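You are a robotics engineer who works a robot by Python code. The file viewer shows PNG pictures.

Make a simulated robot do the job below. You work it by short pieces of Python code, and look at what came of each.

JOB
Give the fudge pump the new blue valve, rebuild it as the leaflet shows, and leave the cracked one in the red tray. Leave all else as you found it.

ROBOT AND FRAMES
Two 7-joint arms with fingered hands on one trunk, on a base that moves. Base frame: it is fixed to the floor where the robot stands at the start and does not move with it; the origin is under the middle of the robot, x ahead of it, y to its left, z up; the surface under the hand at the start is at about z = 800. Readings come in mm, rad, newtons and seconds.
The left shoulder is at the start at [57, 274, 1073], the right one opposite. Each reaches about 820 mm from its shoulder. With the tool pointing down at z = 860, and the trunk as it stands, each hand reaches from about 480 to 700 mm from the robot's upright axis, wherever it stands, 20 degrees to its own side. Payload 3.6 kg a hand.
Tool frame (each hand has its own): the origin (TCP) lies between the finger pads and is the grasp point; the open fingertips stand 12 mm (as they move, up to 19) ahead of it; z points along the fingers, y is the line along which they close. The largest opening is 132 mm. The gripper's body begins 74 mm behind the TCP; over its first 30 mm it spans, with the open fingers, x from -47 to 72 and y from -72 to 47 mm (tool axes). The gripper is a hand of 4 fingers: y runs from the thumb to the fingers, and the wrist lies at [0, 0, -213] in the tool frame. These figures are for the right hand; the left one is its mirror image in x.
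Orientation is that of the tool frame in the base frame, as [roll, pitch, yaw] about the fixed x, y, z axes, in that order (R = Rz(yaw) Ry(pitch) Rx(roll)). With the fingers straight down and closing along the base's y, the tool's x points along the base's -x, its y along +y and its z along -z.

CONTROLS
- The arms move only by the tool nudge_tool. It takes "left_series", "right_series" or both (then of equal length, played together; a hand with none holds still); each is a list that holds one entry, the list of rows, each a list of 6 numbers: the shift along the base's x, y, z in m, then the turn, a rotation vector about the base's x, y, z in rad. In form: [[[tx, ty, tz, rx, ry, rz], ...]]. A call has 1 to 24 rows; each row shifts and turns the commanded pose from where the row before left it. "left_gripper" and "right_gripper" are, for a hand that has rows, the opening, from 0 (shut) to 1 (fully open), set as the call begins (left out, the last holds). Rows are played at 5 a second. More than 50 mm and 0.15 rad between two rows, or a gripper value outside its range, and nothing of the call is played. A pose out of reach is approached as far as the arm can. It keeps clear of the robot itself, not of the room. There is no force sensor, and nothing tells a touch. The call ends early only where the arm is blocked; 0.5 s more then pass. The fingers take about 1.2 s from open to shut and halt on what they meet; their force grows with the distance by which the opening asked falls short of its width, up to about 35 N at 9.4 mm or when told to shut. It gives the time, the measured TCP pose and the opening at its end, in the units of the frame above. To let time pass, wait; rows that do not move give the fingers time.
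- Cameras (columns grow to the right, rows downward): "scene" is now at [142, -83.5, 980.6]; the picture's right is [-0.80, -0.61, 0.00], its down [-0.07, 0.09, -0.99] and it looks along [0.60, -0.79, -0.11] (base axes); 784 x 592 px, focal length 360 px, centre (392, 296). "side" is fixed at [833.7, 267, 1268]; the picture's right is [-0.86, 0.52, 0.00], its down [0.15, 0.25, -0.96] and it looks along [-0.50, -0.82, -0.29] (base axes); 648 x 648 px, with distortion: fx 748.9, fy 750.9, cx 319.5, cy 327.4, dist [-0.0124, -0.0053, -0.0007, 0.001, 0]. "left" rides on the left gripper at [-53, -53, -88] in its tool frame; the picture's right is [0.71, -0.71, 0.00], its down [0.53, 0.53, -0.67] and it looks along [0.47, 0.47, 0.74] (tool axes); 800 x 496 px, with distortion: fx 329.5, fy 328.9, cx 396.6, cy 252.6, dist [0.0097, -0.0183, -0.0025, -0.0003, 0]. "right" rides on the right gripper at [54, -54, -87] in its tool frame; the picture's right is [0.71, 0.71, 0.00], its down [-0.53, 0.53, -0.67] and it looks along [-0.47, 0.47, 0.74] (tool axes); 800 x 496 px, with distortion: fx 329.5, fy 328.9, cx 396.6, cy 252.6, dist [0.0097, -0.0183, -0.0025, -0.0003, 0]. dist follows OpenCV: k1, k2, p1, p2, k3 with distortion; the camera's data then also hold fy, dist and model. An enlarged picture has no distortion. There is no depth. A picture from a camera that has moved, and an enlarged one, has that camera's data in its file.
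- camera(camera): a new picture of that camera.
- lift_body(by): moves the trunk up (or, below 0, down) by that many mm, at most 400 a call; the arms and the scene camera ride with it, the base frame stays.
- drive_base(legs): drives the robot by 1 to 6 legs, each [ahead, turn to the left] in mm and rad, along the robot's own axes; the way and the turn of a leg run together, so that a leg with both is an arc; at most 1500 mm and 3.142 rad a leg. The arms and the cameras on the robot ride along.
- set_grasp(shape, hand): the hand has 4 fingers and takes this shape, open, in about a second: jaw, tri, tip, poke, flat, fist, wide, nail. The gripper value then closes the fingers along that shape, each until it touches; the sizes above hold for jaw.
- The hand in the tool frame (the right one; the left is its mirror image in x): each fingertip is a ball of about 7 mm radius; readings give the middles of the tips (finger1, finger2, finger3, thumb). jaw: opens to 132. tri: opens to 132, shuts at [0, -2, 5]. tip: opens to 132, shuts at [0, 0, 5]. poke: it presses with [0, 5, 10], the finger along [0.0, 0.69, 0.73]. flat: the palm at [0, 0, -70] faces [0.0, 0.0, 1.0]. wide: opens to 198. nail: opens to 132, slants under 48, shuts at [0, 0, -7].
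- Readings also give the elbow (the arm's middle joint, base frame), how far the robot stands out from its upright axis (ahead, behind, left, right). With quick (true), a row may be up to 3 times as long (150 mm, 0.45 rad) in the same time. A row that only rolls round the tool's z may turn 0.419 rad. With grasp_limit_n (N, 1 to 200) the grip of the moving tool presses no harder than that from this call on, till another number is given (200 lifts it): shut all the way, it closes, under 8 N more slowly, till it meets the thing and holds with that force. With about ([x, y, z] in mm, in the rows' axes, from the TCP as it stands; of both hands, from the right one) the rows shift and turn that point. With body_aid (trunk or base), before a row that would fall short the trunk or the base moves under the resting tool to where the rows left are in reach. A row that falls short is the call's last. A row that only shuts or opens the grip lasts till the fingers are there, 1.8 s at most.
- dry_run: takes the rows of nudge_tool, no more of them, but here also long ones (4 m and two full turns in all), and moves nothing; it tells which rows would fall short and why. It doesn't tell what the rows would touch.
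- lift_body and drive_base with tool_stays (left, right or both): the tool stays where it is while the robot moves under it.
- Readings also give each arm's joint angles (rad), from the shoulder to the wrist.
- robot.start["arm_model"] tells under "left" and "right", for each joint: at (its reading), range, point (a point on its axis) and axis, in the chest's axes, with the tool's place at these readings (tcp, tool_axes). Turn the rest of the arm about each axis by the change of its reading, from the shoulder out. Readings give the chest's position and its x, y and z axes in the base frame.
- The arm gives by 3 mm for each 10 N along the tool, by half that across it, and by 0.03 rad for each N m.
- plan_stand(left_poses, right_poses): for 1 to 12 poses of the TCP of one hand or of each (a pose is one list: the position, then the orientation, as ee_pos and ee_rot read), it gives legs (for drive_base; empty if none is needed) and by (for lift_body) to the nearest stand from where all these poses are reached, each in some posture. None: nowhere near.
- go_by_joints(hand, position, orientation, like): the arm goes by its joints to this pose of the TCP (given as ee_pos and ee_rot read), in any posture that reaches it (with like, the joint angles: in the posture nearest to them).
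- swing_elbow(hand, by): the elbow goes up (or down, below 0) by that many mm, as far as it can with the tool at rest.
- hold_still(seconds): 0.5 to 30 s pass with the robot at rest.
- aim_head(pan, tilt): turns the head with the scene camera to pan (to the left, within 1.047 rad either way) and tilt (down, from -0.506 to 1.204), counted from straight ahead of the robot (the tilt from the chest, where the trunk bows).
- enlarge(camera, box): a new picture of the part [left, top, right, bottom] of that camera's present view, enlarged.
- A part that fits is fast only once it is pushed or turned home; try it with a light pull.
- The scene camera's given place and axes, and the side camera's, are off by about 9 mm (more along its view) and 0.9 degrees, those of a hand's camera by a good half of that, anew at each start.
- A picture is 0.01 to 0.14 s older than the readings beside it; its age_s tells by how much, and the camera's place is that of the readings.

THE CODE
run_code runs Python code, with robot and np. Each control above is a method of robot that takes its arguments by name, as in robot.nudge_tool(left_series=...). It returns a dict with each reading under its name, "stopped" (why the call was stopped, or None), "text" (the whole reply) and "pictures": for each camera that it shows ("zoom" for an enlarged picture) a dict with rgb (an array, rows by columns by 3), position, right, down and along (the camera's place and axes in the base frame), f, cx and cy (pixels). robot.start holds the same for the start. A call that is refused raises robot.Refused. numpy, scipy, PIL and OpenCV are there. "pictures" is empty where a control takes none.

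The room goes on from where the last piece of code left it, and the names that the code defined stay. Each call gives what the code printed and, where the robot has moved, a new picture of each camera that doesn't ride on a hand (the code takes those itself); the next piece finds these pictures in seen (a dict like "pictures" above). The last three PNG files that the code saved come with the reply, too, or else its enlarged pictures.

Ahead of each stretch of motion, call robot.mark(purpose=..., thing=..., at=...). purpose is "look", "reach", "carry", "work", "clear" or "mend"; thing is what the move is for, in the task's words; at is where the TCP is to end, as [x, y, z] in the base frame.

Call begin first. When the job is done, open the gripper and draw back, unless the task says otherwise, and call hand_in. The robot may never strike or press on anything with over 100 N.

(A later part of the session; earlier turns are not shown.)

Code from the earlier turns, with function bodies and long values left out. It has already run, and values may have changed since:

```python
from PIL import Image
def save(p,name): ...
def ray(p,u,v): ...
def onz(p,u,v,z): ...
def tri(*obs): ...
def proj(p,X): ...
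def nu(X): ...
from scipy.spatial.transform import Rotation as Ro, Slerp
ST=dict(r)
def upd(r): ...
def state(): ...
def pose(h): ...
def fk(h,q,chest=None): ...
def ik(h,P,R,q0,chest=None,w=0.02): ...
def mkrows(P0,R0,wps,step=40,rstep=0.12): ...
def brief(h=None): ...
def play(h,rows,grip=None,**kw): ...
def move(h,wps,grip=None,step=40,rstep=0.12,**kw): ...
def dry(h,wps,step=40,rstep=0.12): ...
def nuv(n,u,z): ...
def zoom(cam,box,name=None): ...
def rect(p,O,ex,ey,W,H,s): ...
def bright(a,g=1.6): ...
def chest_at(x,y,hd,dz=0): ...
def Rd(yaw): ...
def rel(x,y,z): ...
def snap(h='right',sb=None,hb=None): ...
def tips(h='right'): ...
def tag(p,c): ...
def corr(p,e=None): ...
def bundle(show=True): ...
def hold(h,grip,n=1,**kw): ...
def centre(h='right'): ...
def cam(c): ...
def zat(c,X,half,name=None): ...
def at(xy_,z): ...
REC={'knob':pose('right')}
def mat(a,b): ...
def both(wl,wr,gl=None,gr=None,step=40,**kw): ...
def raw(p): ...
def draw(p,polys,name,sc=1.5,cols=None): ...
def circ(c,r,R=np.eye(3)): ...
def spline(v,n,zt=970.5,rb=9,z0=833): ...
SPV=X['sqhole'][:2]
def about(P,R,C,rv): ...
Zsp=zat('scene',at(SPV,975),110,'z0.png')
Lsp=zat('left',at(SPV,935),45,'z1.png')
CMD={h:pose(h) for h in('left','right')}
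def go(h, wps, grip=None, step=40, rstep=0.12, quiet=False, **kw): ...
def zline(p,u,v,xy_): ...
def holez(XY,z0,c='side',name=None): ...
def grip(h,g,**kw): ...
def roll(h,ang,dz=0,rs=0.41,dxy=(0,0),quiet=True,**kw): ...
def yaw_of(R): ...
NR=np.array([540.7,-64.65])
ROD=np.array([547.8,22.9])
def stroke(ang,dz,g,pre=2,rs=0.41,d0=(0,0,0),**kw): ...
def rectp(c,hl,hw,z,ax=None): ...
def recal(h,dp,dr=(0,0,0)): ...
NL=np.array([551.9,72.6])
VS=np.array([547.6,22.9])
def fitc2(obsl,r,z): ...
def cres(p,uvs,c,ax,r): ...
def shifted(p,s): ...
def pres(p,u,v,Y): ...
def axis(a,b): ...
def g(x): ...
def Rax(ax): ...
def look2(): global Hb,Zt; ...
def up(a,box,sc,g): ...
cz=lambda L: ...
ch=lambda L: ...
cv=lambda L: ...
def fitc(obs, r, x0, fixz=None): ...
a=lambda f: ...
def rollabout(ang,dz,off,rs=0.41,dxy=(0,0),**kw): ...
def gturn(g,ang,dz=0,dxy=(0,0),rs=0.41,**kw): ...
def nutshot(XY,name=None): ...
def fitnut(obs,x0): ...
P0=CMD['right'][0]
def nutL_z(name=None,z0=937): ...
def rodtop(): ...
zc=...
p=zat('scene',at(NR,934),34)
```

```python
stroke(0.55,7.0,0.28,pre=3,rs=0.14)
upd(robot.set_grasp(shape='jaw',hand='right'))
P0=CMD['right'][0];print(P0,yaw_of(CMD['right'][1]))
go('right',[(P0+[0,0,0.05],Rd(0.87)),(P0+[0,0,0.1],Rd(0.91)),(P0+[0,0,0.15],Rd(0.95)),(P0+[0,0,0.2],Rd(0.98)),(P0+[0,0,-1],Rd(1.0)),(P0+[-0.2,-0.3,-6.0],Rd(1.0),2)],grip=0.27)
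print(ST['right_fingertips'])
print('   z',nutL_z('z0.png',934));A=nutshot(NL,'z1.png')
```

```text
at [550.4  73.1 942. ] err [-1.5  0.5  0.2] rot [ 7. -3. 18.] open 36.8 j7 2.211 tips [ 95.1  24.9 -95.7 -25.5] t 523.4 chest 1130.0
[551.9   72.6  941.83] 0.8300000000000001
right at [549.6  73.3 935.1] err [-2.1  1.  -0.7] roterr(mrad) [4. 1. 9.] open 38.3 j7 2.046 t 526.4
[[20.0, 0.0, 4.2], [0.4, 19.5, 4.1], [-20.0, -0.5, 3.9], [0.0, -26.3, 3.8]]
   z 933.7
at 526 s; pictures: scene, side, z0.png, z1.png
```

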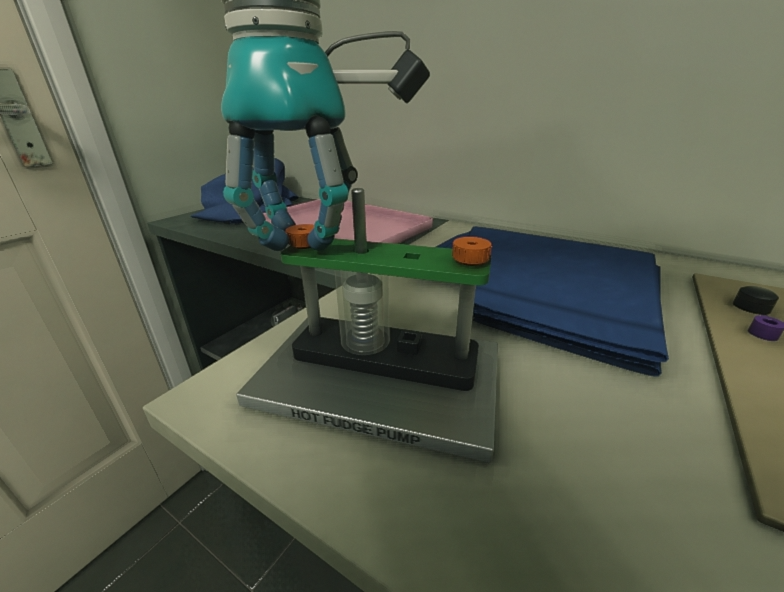

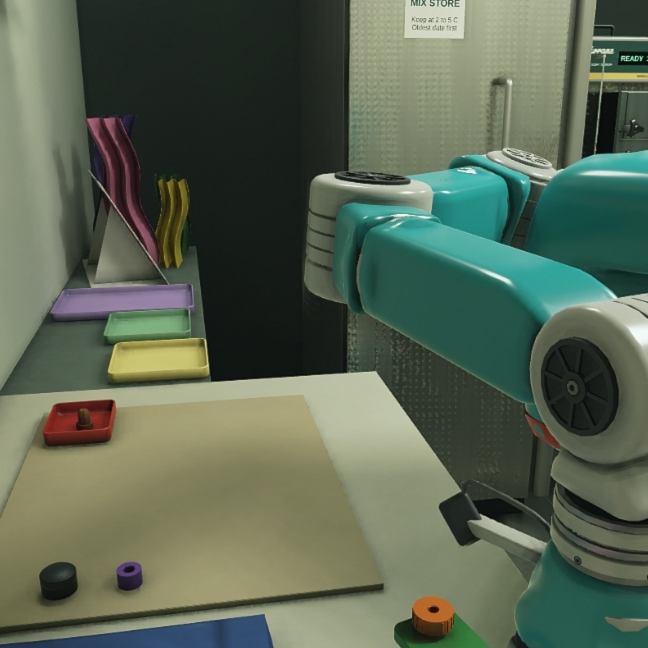

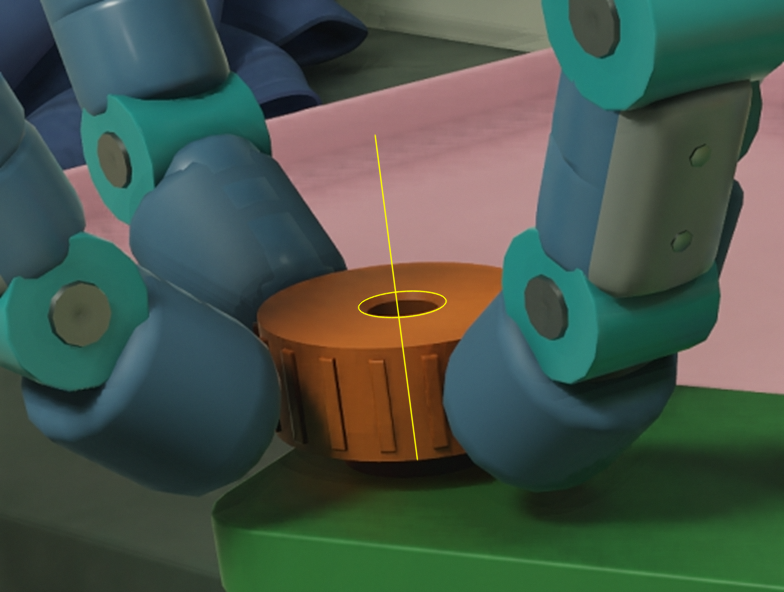

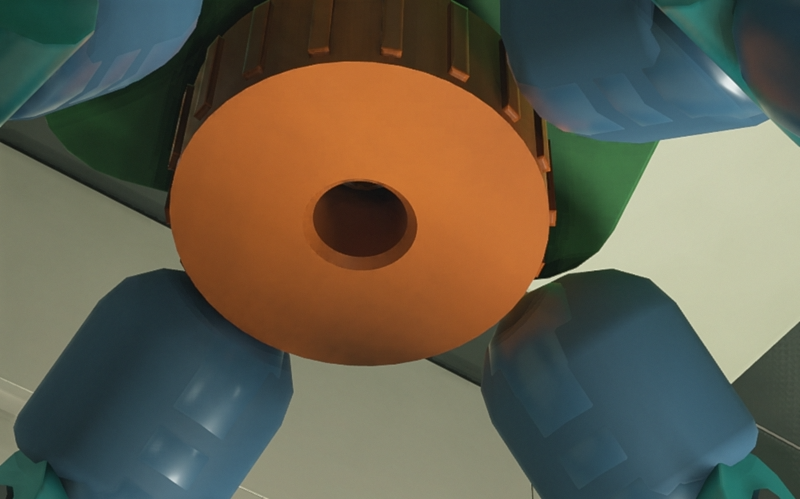

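```python
P0=CMD['right'][0]
go('right',[(P0+[2.4,-1.4,-1.0],None)])
hold('right',0.0,grasp_limit_n=30);A=nutshot(NL,'z0.png')
roll('right',-0.62,rs=0.15);B=nutshot(NL,'z1.png')
print('   z',nutL_z('z2.png',934))
```

```text
right at [553.1  71.3 933.5] err [-1.   0.4 -1.3] roterr(mrad) [4. 1. 9.] open 36.1 j7 2.037 t 527.1
right pos [554.0, 72.5, 932.3] rot [3.136, 0.002, -2.131] open 20.2 q [1.681, 0.178, -1.33, 1.136, -1.51, 1.522, 2.035]
 tips [[14.7, -0.9, 4.7], [0.1, 16.7, 5.0], [-16.6, 0.0, 5.0], [0.4, -14.2, 4.3]] centre [553.4  74.  932.3]
right at [552.4  71.6 933.6] err [-1.7  0.7 -1.2] roterr [ 1. -1. 19.] open 20.2 j7 2.651 t 530.6
   z 958.9
at 531 s; pictures: scene, side, z0.png, z1.png, z2.png
```

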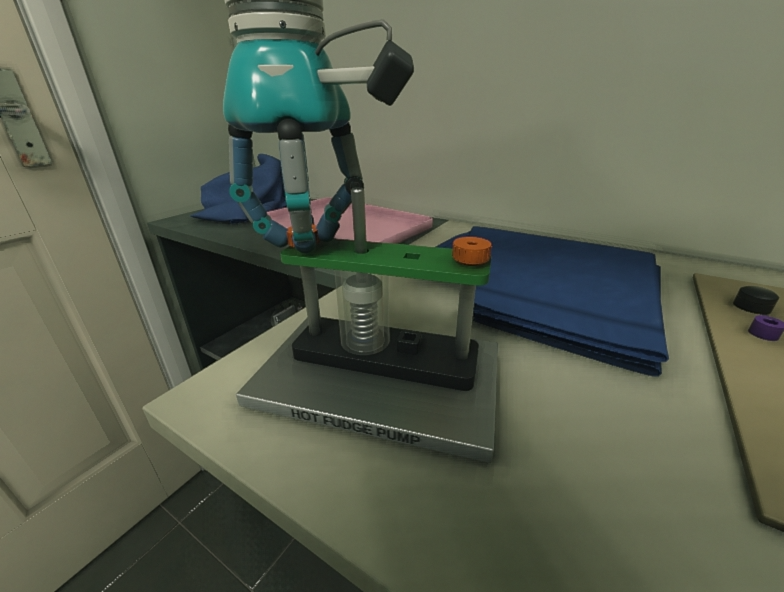

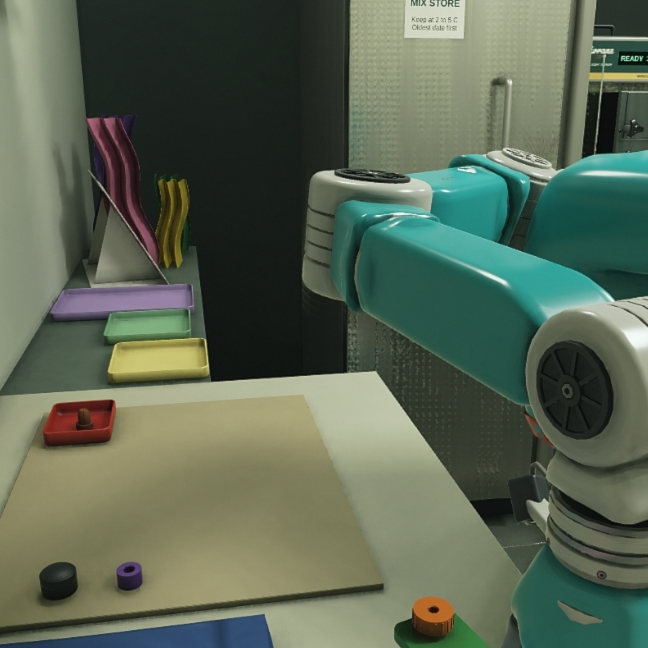

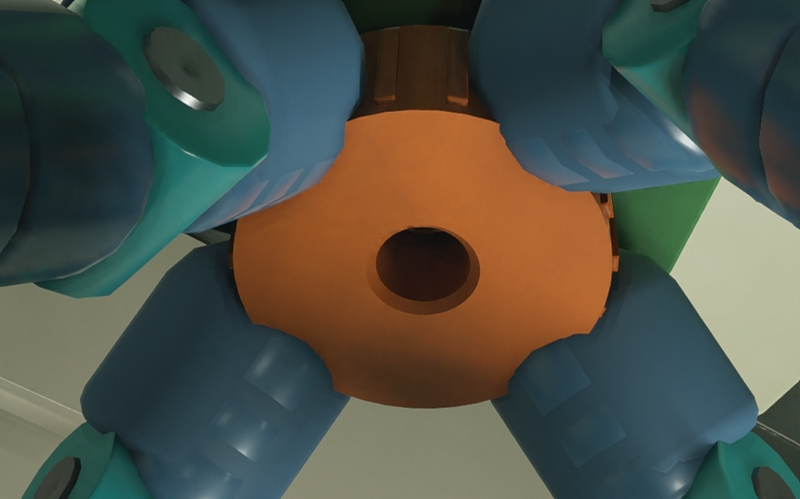

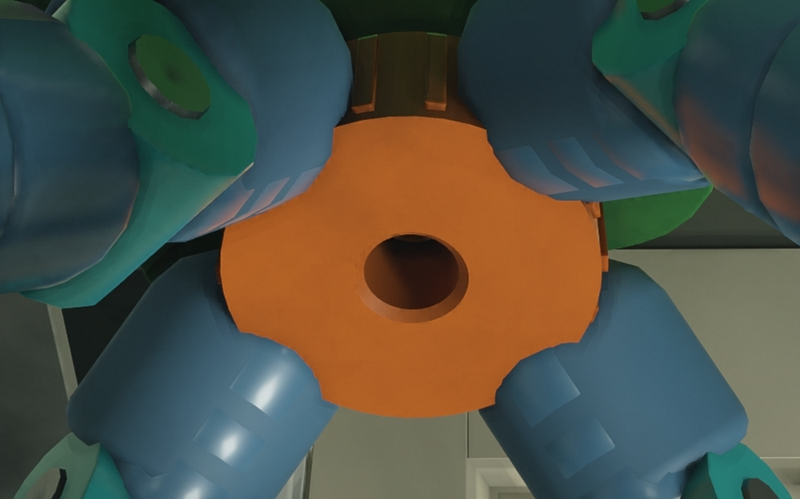

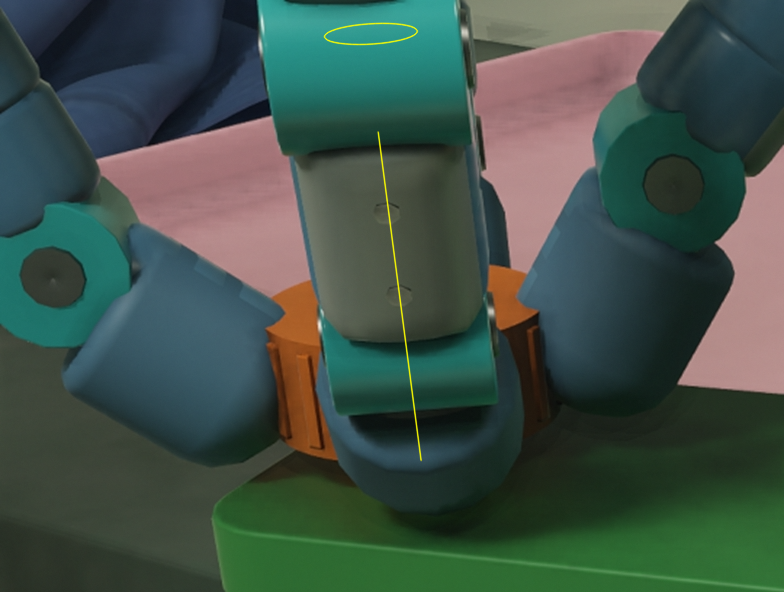

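```python
gturn(0.25,0.62,dxy=(-0.8,0.3),rs=0.3)
print('   z',nutL_z(None,934))
hold('right',0.0,grasp_limit_n=30);A=nutshot(NL,'z0.png')
roll('right',-0.22,rs=0.12);B=nutshot(NL,'z1.png')
```

```text
at [553.1  72.8 934.5] err [-0.2  1.6 -0.3] rot [ 1. -2.  9.] open 33.1 j7 2.04 tips [ 22.6  23.2 -23.6 -22.7] c [553.2  73.4 934.5] t 533.1
   z 933.7
right pos [552.7, 72.5, 934.2] rot [-3.141, 0.0, -2.121] open 22.4 q [1.688, 0.176, -1.339, 1.138, -1.504, 1.518, 2.032]
 tips [[14.8, 0.1, 4.5], [-0.1, 17.9, 3.5], [-17.5, 1.3, 3.7], [-0.5, -15.6, 2.7]] centre [552.4  74.3 934.2]
right at [552.9  70.3 934.1] err [-0.4 -0.9 -0.7] roterr [ 2. -4. 25.] open 22.3 j7 2.251 t 535.6
at 536 s; pictures: scene, side, z0.png, z1.png
```

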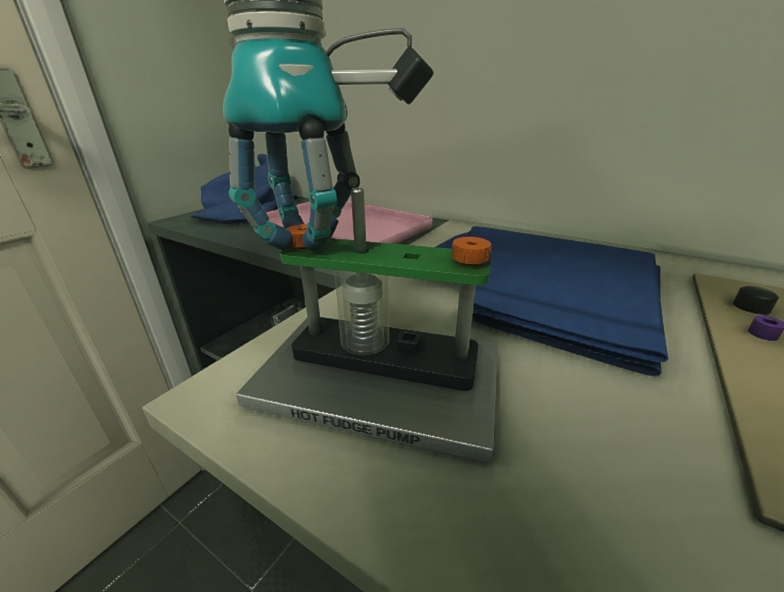

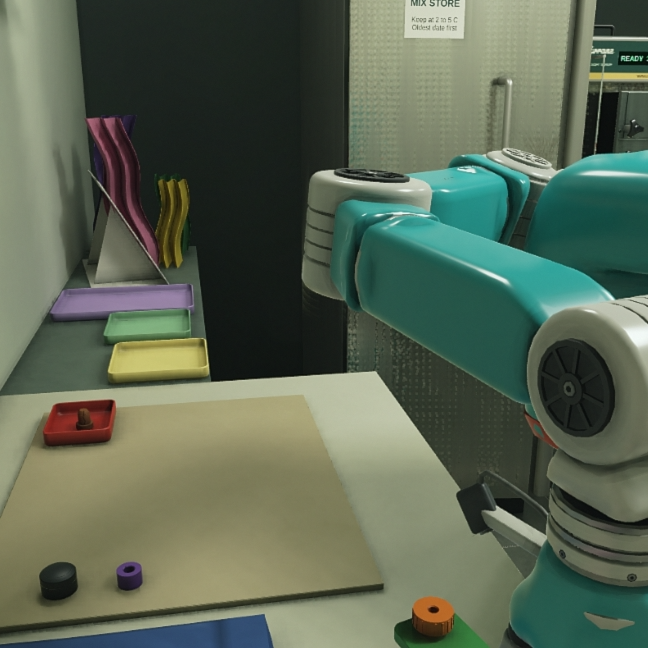

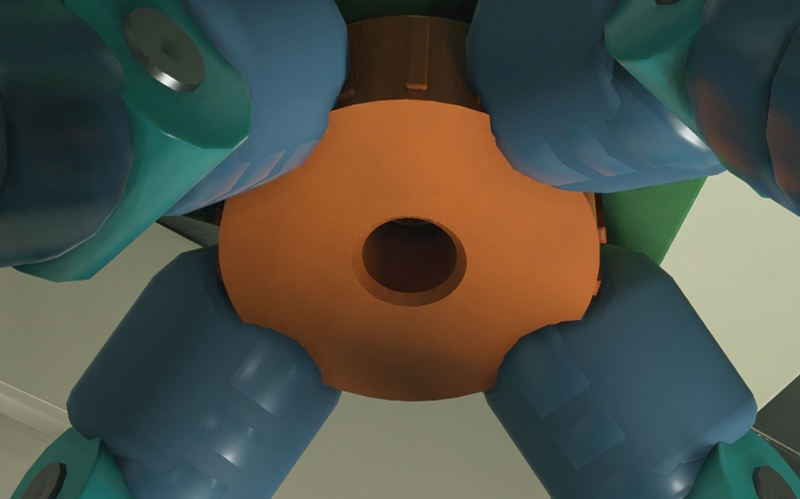

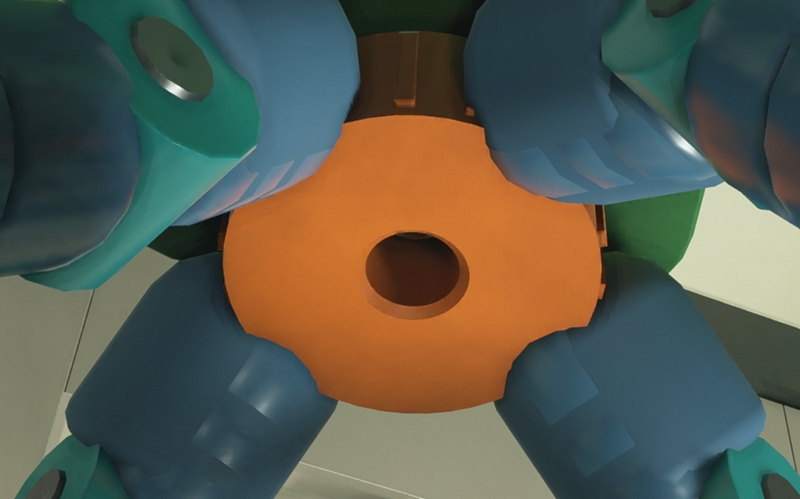

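```python
print(holez(NR,933.5))
Zt=zat('scene',at([546,3],880),150)
draw(Zt,[circ(at(NR,933.65),13.3),circ(at(NL,933.65),13.3),circ(at(VS,831.5),22.25),circ(at(ROD,968),5)],'z0.png',1.5)
S3=zat('side',at(NR,930),25);save(S3,'z1.png')
```

```text
(933.07, array([-0.19,  0.16]))
at 536 s; pictures: z0.png, z1.png
```

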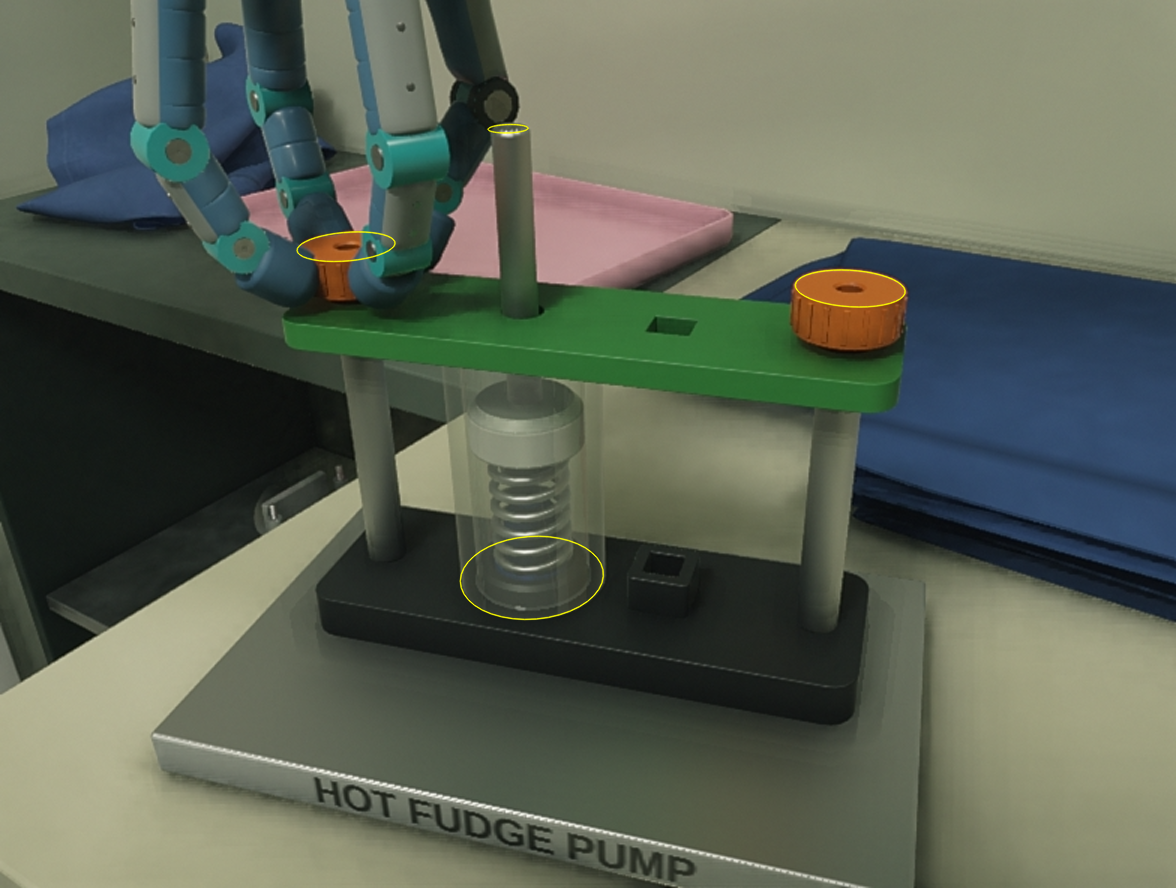

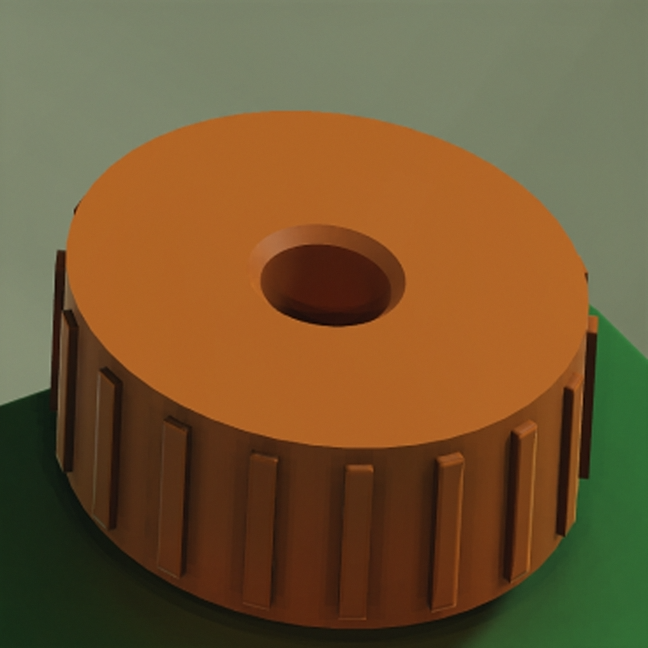

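```python
roll('right',-0.2,rs=0.12);B=nutshot(NL,'z0.png')
roll('right',-0.2,rs=0.12);B=nutshot(NL,'z1.png')
```

```text
right at [552.1  70.2 933.5] err [-1.2 -1.  -1.3] roterr [-1.  0. 26.] open 22.2 j7 2.449 t 536.5
right at [549.7  71.  933.5] err [-3.6 -0.2 -1.3] roterr [-2.  0. 28.] open 22.1 j7 2.649 t 537.4
at 537 s; pictures: scene, side, z0.png, z1.png
```

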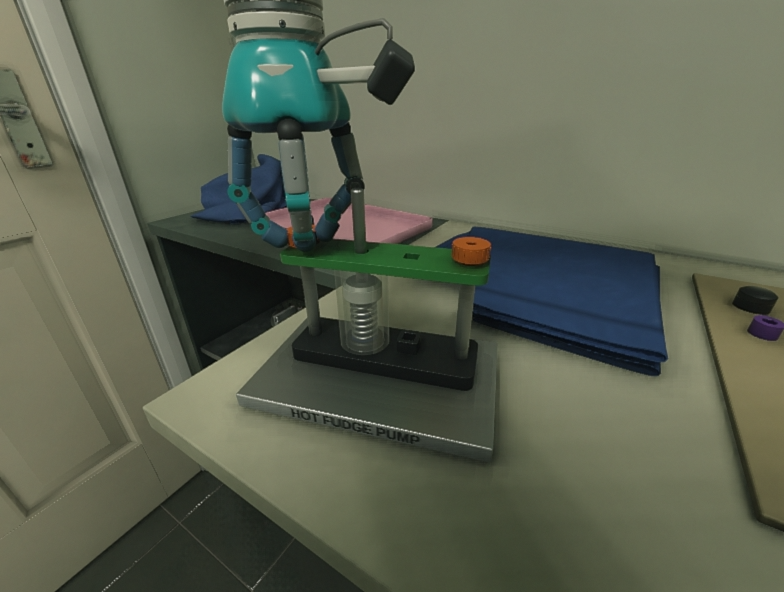

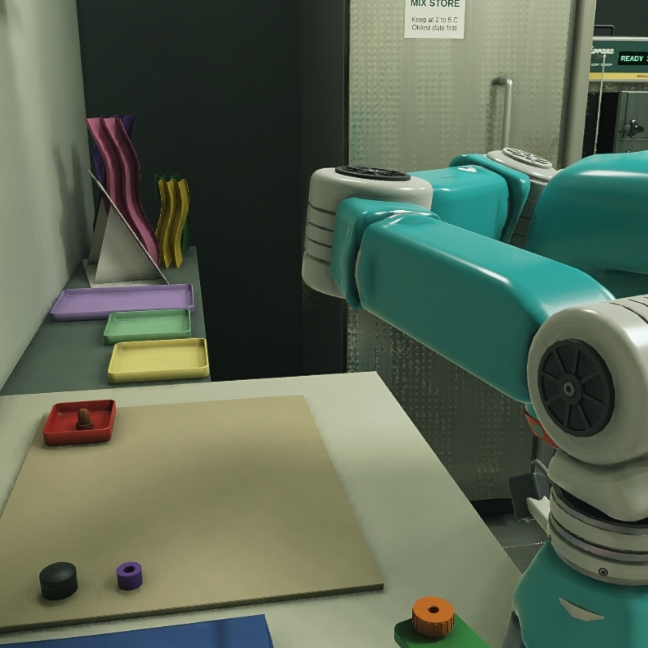

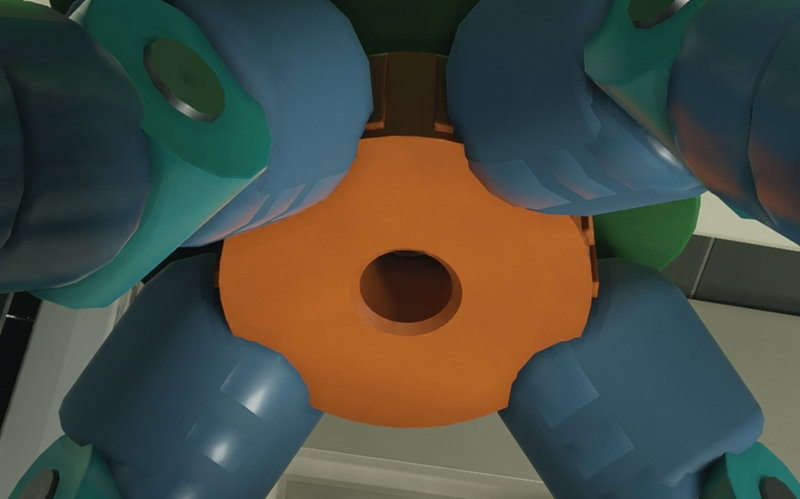

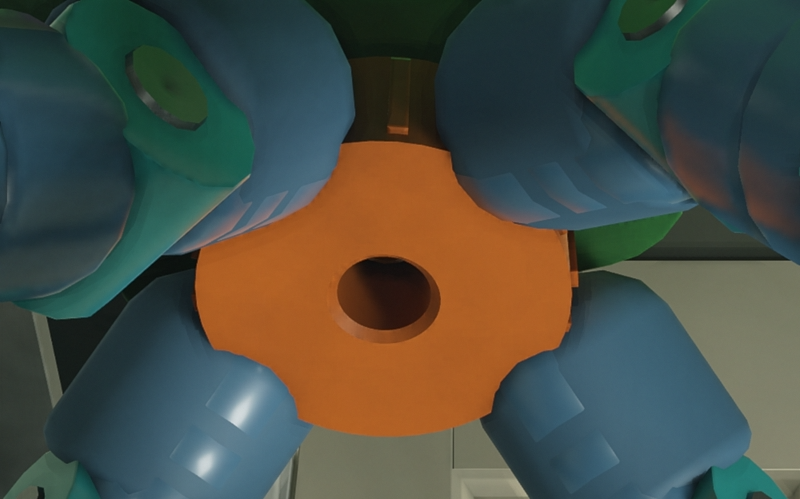

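```python
robot.mark(purpose="clear",thing="left nut",at=[552,60,995])
P0=CMD['right'][0]
rows=[[0.]*6]+mkrows(P0,CMD['right'][1],[(P0+[-0.5,0,18],Rd(0.5),18),(P0+[-0.5,0,58],Rd(0.55),20),(np.array([556,30,1002]),Rd(0.5)),(np.array([575,-90,1000]),Rd(0.45))],44,0.141)
play('right',rows,0.27);CMD['right']=(np.array([575,-90,1000.]),Rd(0.45))
print(pose('right')[0],pose('left'),CMD['left'][0],ST['left_opening'],ST['chest position'])
Zt=zat('scene',at([546,3],900),120);save(Zt,'z0.png')
for k in ('Zsp','Lsp','Ssp'):
    p=globals()[k];print(k,np.asarray(p['rgb']).shape,p['f'],p['position'])
Image.fromarray(np.asarray(Zsp['rgb']).astype('uint8')).save('z1.png');Image.fromarray(np.asarray(Lsp['rgb']).astype('uint8')).save('z2.png')
```

```text
[ 573.2  -90.8 1001.8] (array([ 479.9,  300.5, 1073.3]), array([[-0.99,  0.14, -0.01],
       [ 0.14,  0.99, -0.02],
       [ 0.01, -0.02, -1.  ]])) [ 479.9  301.8 1072. ] 0.0 [120.5, -80.1, 1130.2]
Zsp (592, 784, 3) 967.5 [ 284.25  -54.82 1012.37]
Lsp (499, 800, 3) 1811.6 [ 560.06  -71.13 1172.94]
Ssp (648, 648, 3) 3017.2 [ 827.06  260.03 1263.47]
at 541 s; pictures: scene, side, z0.png, z1.png, z2.png
```

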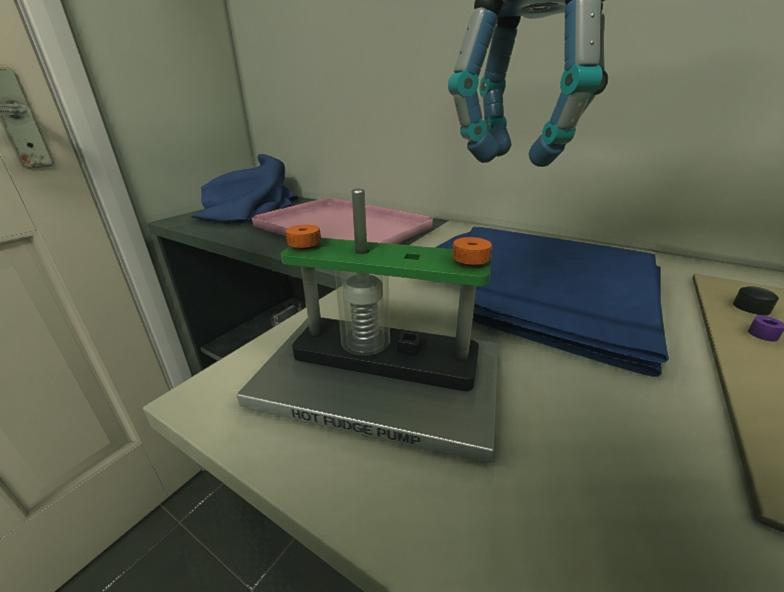

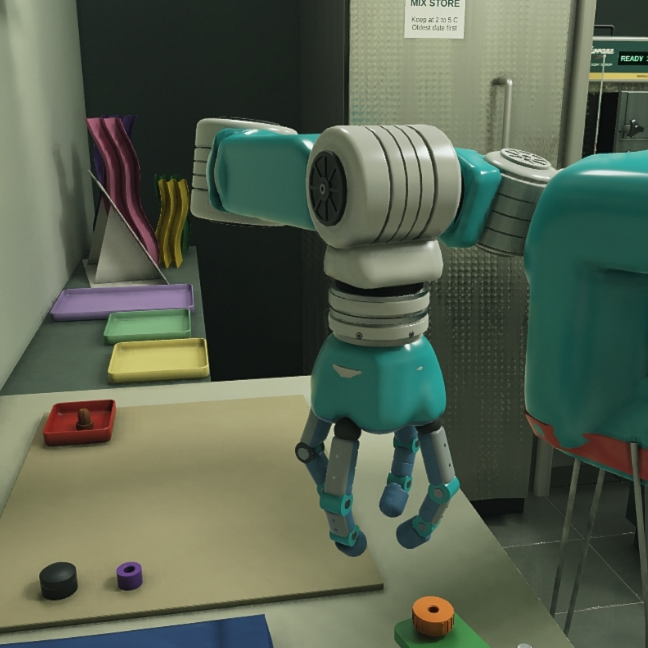

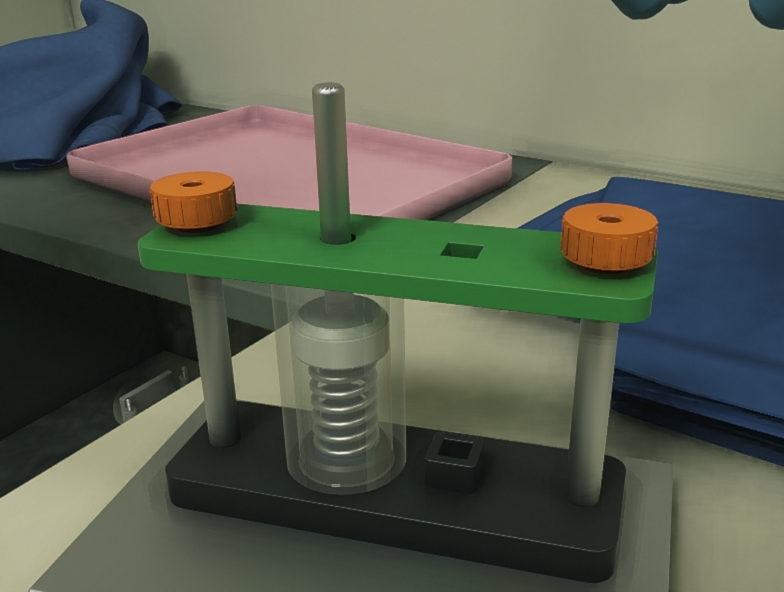

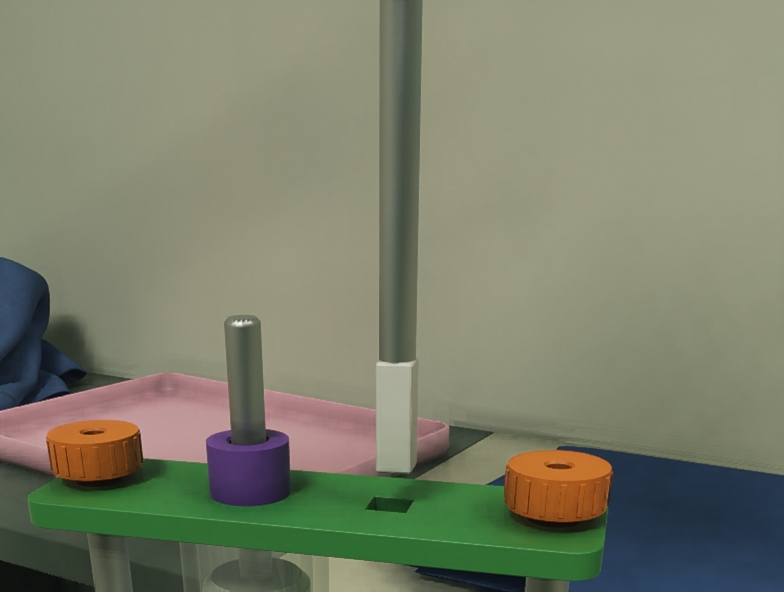

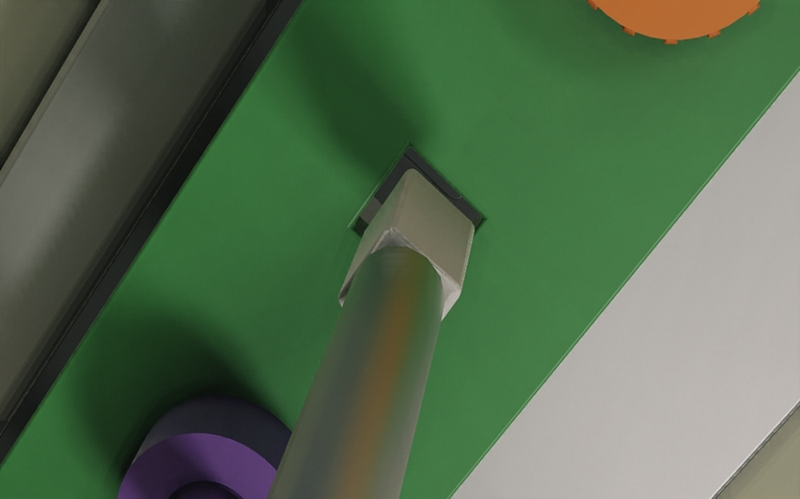

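```python
def both2(wl,wr,gl=None,gr=None,step=40,rstep=0.14,**kw):
    rl=mkrows(*CMD['left'],wl,step,rstep);rr=mkrows(*CMD['right'],wr,step,rstep);n=max(len(rl),len(rr))
    rl+=[[0.]*6]*(n-len(rl));rr+=[[0.]*6]*(n-len(rr))
    for i in range(0,n,24):
        a=dict(left_series=[rl[i:i+24]],right_series=[rr[i:i+24]])
        if i==0 and gl is not None:a['left_gripper']=gl
        if i==0 and gr is not None:a['right_gripper']=gr
        r=upd(robot.nudge_tool(**a,**kw))
        if r['stopped']:print(r['text']);break
    for h,w in (('left',wl),('right',wr)):
        R1=CMD[h][1]
        for x in w:R1=x[1] if x[1] is not None else R1
        CMD[h]=pose(h) if r['stopped'] else (np.array(w[-1][0],float),R1)
        P,R=pose(h);print(h,'at',P,'err',(P-CMD[h][0]).round(1),'roterr',(Ro.from_matrix(R@CMD[h][1].T).as_rotvec()*1000).round(0),'open',ST[h+'_opening'],'t',ST['time'])
    return r
CO=np.array([661.5,-375.0])
Zc=zat('side',at(CO,818),28);draw(Zc,[circ(at(CO,823),11)],'z2.png',1)
robot.mark(purpose="carry",thing="spout",at=[514.6,-13.8,971.4])
Ru=REC['spout_up'][1]
both2([(np.array([476,200,1085]),None),(np.array([478,45,1094]),Ru),(np.array([490,2,1094]),None),(np.array([510,-12,1091]),None),(np.array([514.5,-13.0,1084]),None,8)],
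      [(np.array([600,-200,975]),Rd(0.43)),(np.array([650,-345,905]),Rd(0.41)),(np.array([661,-374,875]),None),(np.array([661.3,-376,850]),None,14)],gr=0.29)
Z1=zat('scene',at(SPV,935),45);L1=zat('left',at(SPV,925),45)
save(Z1,'z0.png');save(L1,'z1.png')
```

```text
left at [ 514.2  -16.1 1085.1] err [-0.3 -3.1  1.1] roterr [-0. -0.  1.] open 0.0 t 544.2
right at [ 661.1 -378.1  848.6] err [-0.2 -2.1 -1.4] roterr [ 3.  0. 15.] open 39.1 t 544.2
at 544 s; pictures: scene, side, z2.png, z0.png, z1.png
```

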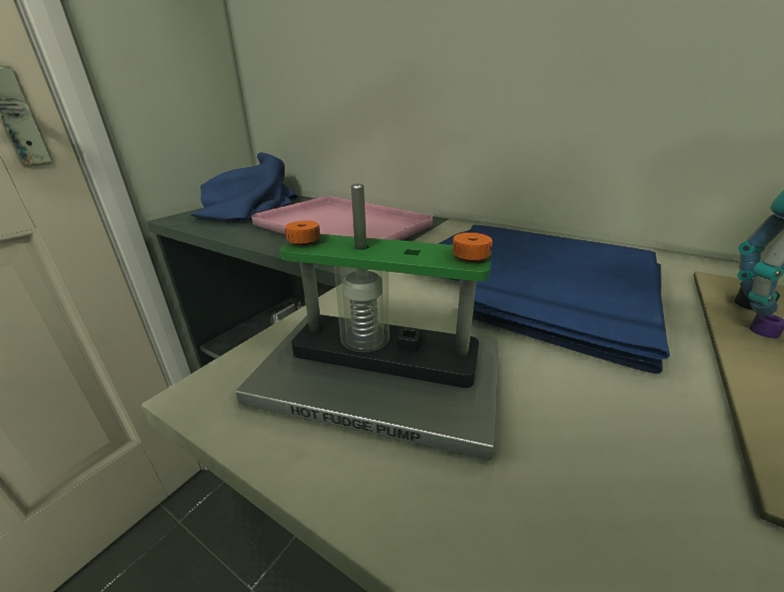

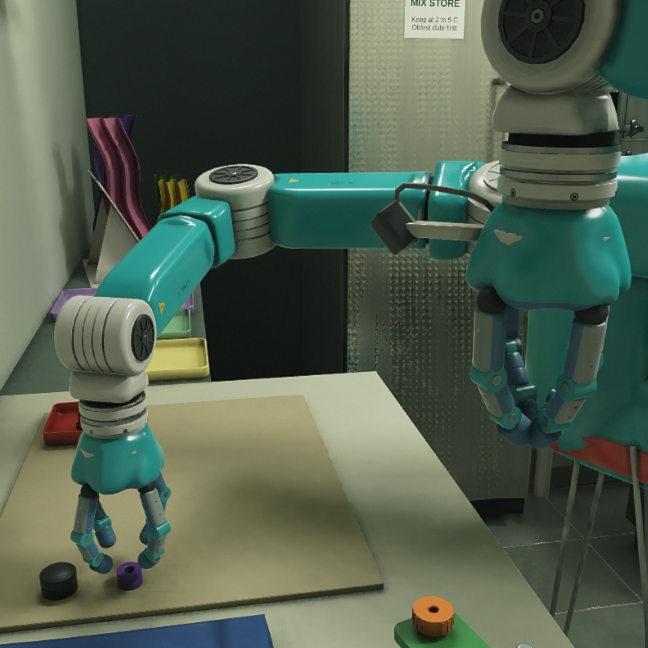

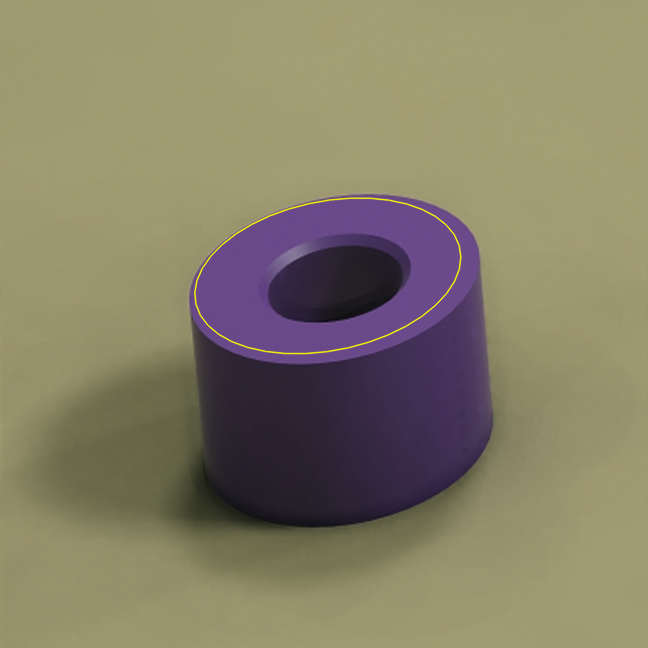

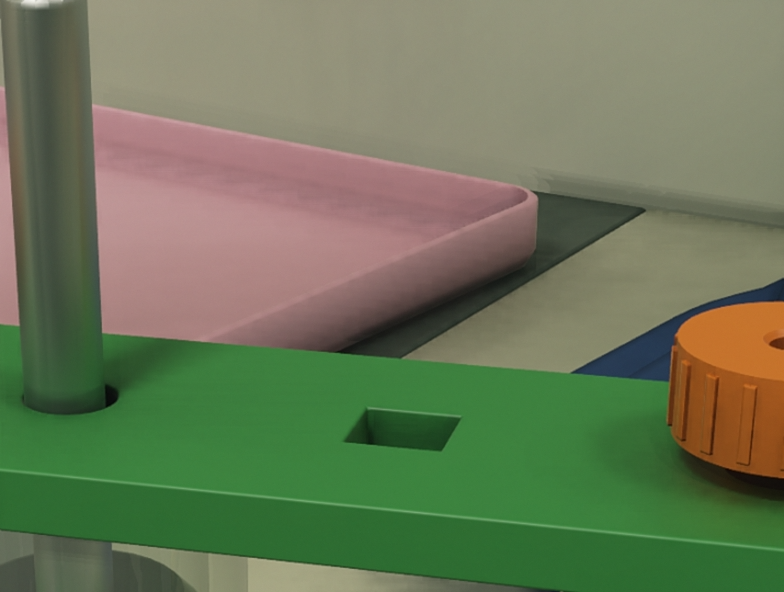

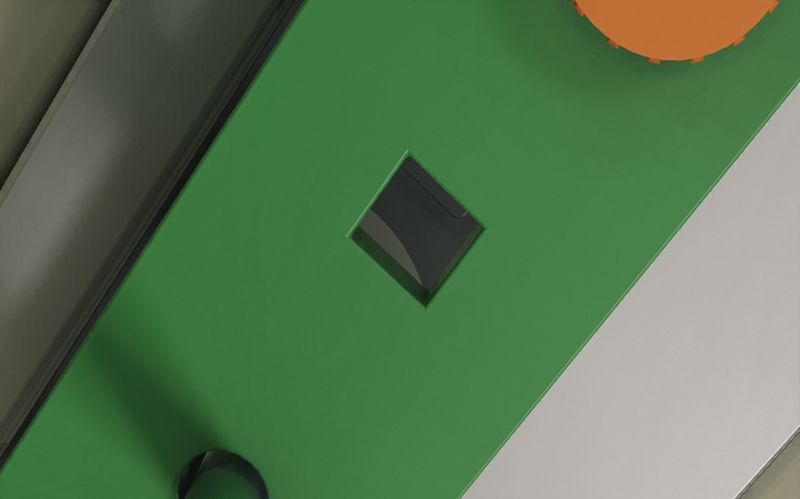

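```python
p=zoom('scene',[190,270,340,383],'z0.png');Image.fromarray(bright(np.asarray(p['rgb']),2.2)).save('z0.png')
p=cam('left');Image.fromarray(bright(np.asarray(p['rgb']),1.4)).save('z1.png')
print(ST['left_fingertips'],ST['left_opening'])
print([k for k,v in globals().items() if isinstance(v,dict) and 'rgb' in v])
```

```text
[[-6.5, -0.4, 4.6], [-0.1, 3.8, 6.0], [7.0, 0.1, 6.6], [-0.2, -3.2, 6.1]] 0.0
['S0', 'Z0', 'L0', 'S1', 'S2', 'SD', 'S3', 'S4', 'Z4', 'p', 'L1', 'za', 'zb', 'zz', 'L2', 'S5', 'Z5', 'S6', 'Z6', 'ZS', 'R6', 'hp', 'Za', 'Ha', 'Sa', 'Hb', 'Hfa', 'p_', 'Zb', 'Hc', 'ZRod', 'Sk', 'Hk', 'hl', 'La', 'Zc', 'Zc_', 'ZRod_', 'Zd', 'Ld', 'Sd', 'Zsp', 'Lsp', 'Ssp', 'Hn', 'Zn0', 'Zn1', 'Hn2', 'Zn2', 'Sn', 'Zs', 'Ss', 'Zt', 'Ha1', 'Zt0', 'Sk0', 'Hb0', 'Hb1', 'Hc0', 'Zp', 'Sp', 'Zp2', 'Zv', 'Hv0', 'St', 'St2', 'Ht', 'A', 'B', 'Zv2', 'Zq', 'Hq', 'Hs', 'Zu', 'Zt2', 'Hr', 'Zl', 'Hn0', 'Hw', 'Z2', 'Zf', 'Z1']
at 544 s; pictures: z0.png, z1.png
```

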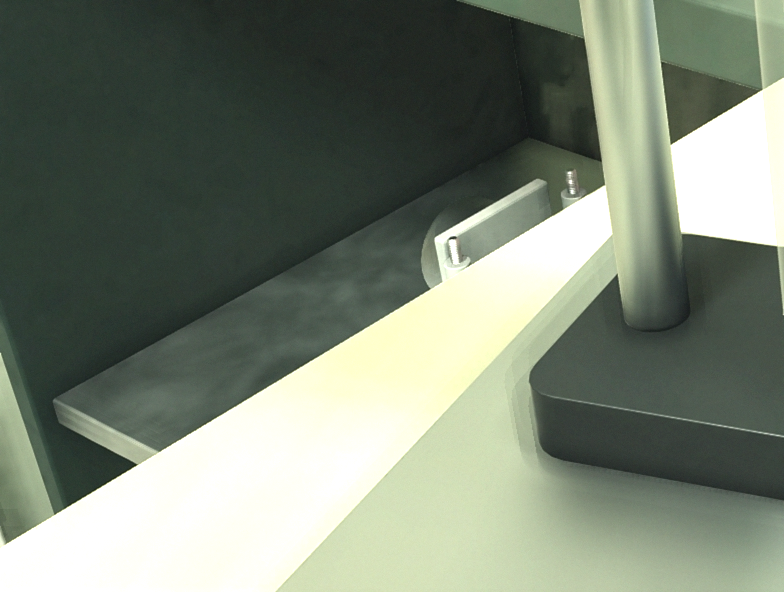

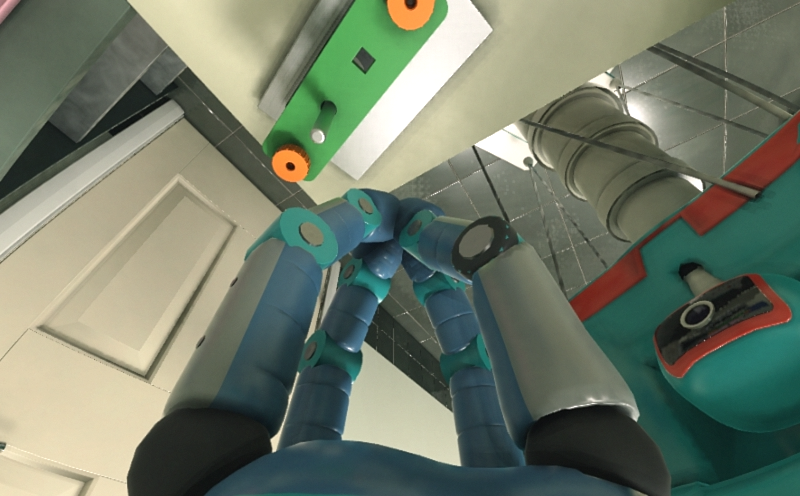

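```python
robot.mark(purpose="mend",thing="spout",at=[514,-16,1085])
r=upd(robot.aim_head(pan=0.85,tilt=1.15))
p=cam('scene');Image.fromarray(bright(np.asarray(p['rgb']),1.8)).save('z0.png')
print(p['position'],p['along'],proj(corr(p),[490,300,0]))
```

```text
[223.8 -13.9 965.4] [ 0.22  0.34 -0.91] [407.62 304.36]
at 546 s; pictures: scene, side, z0.png
```

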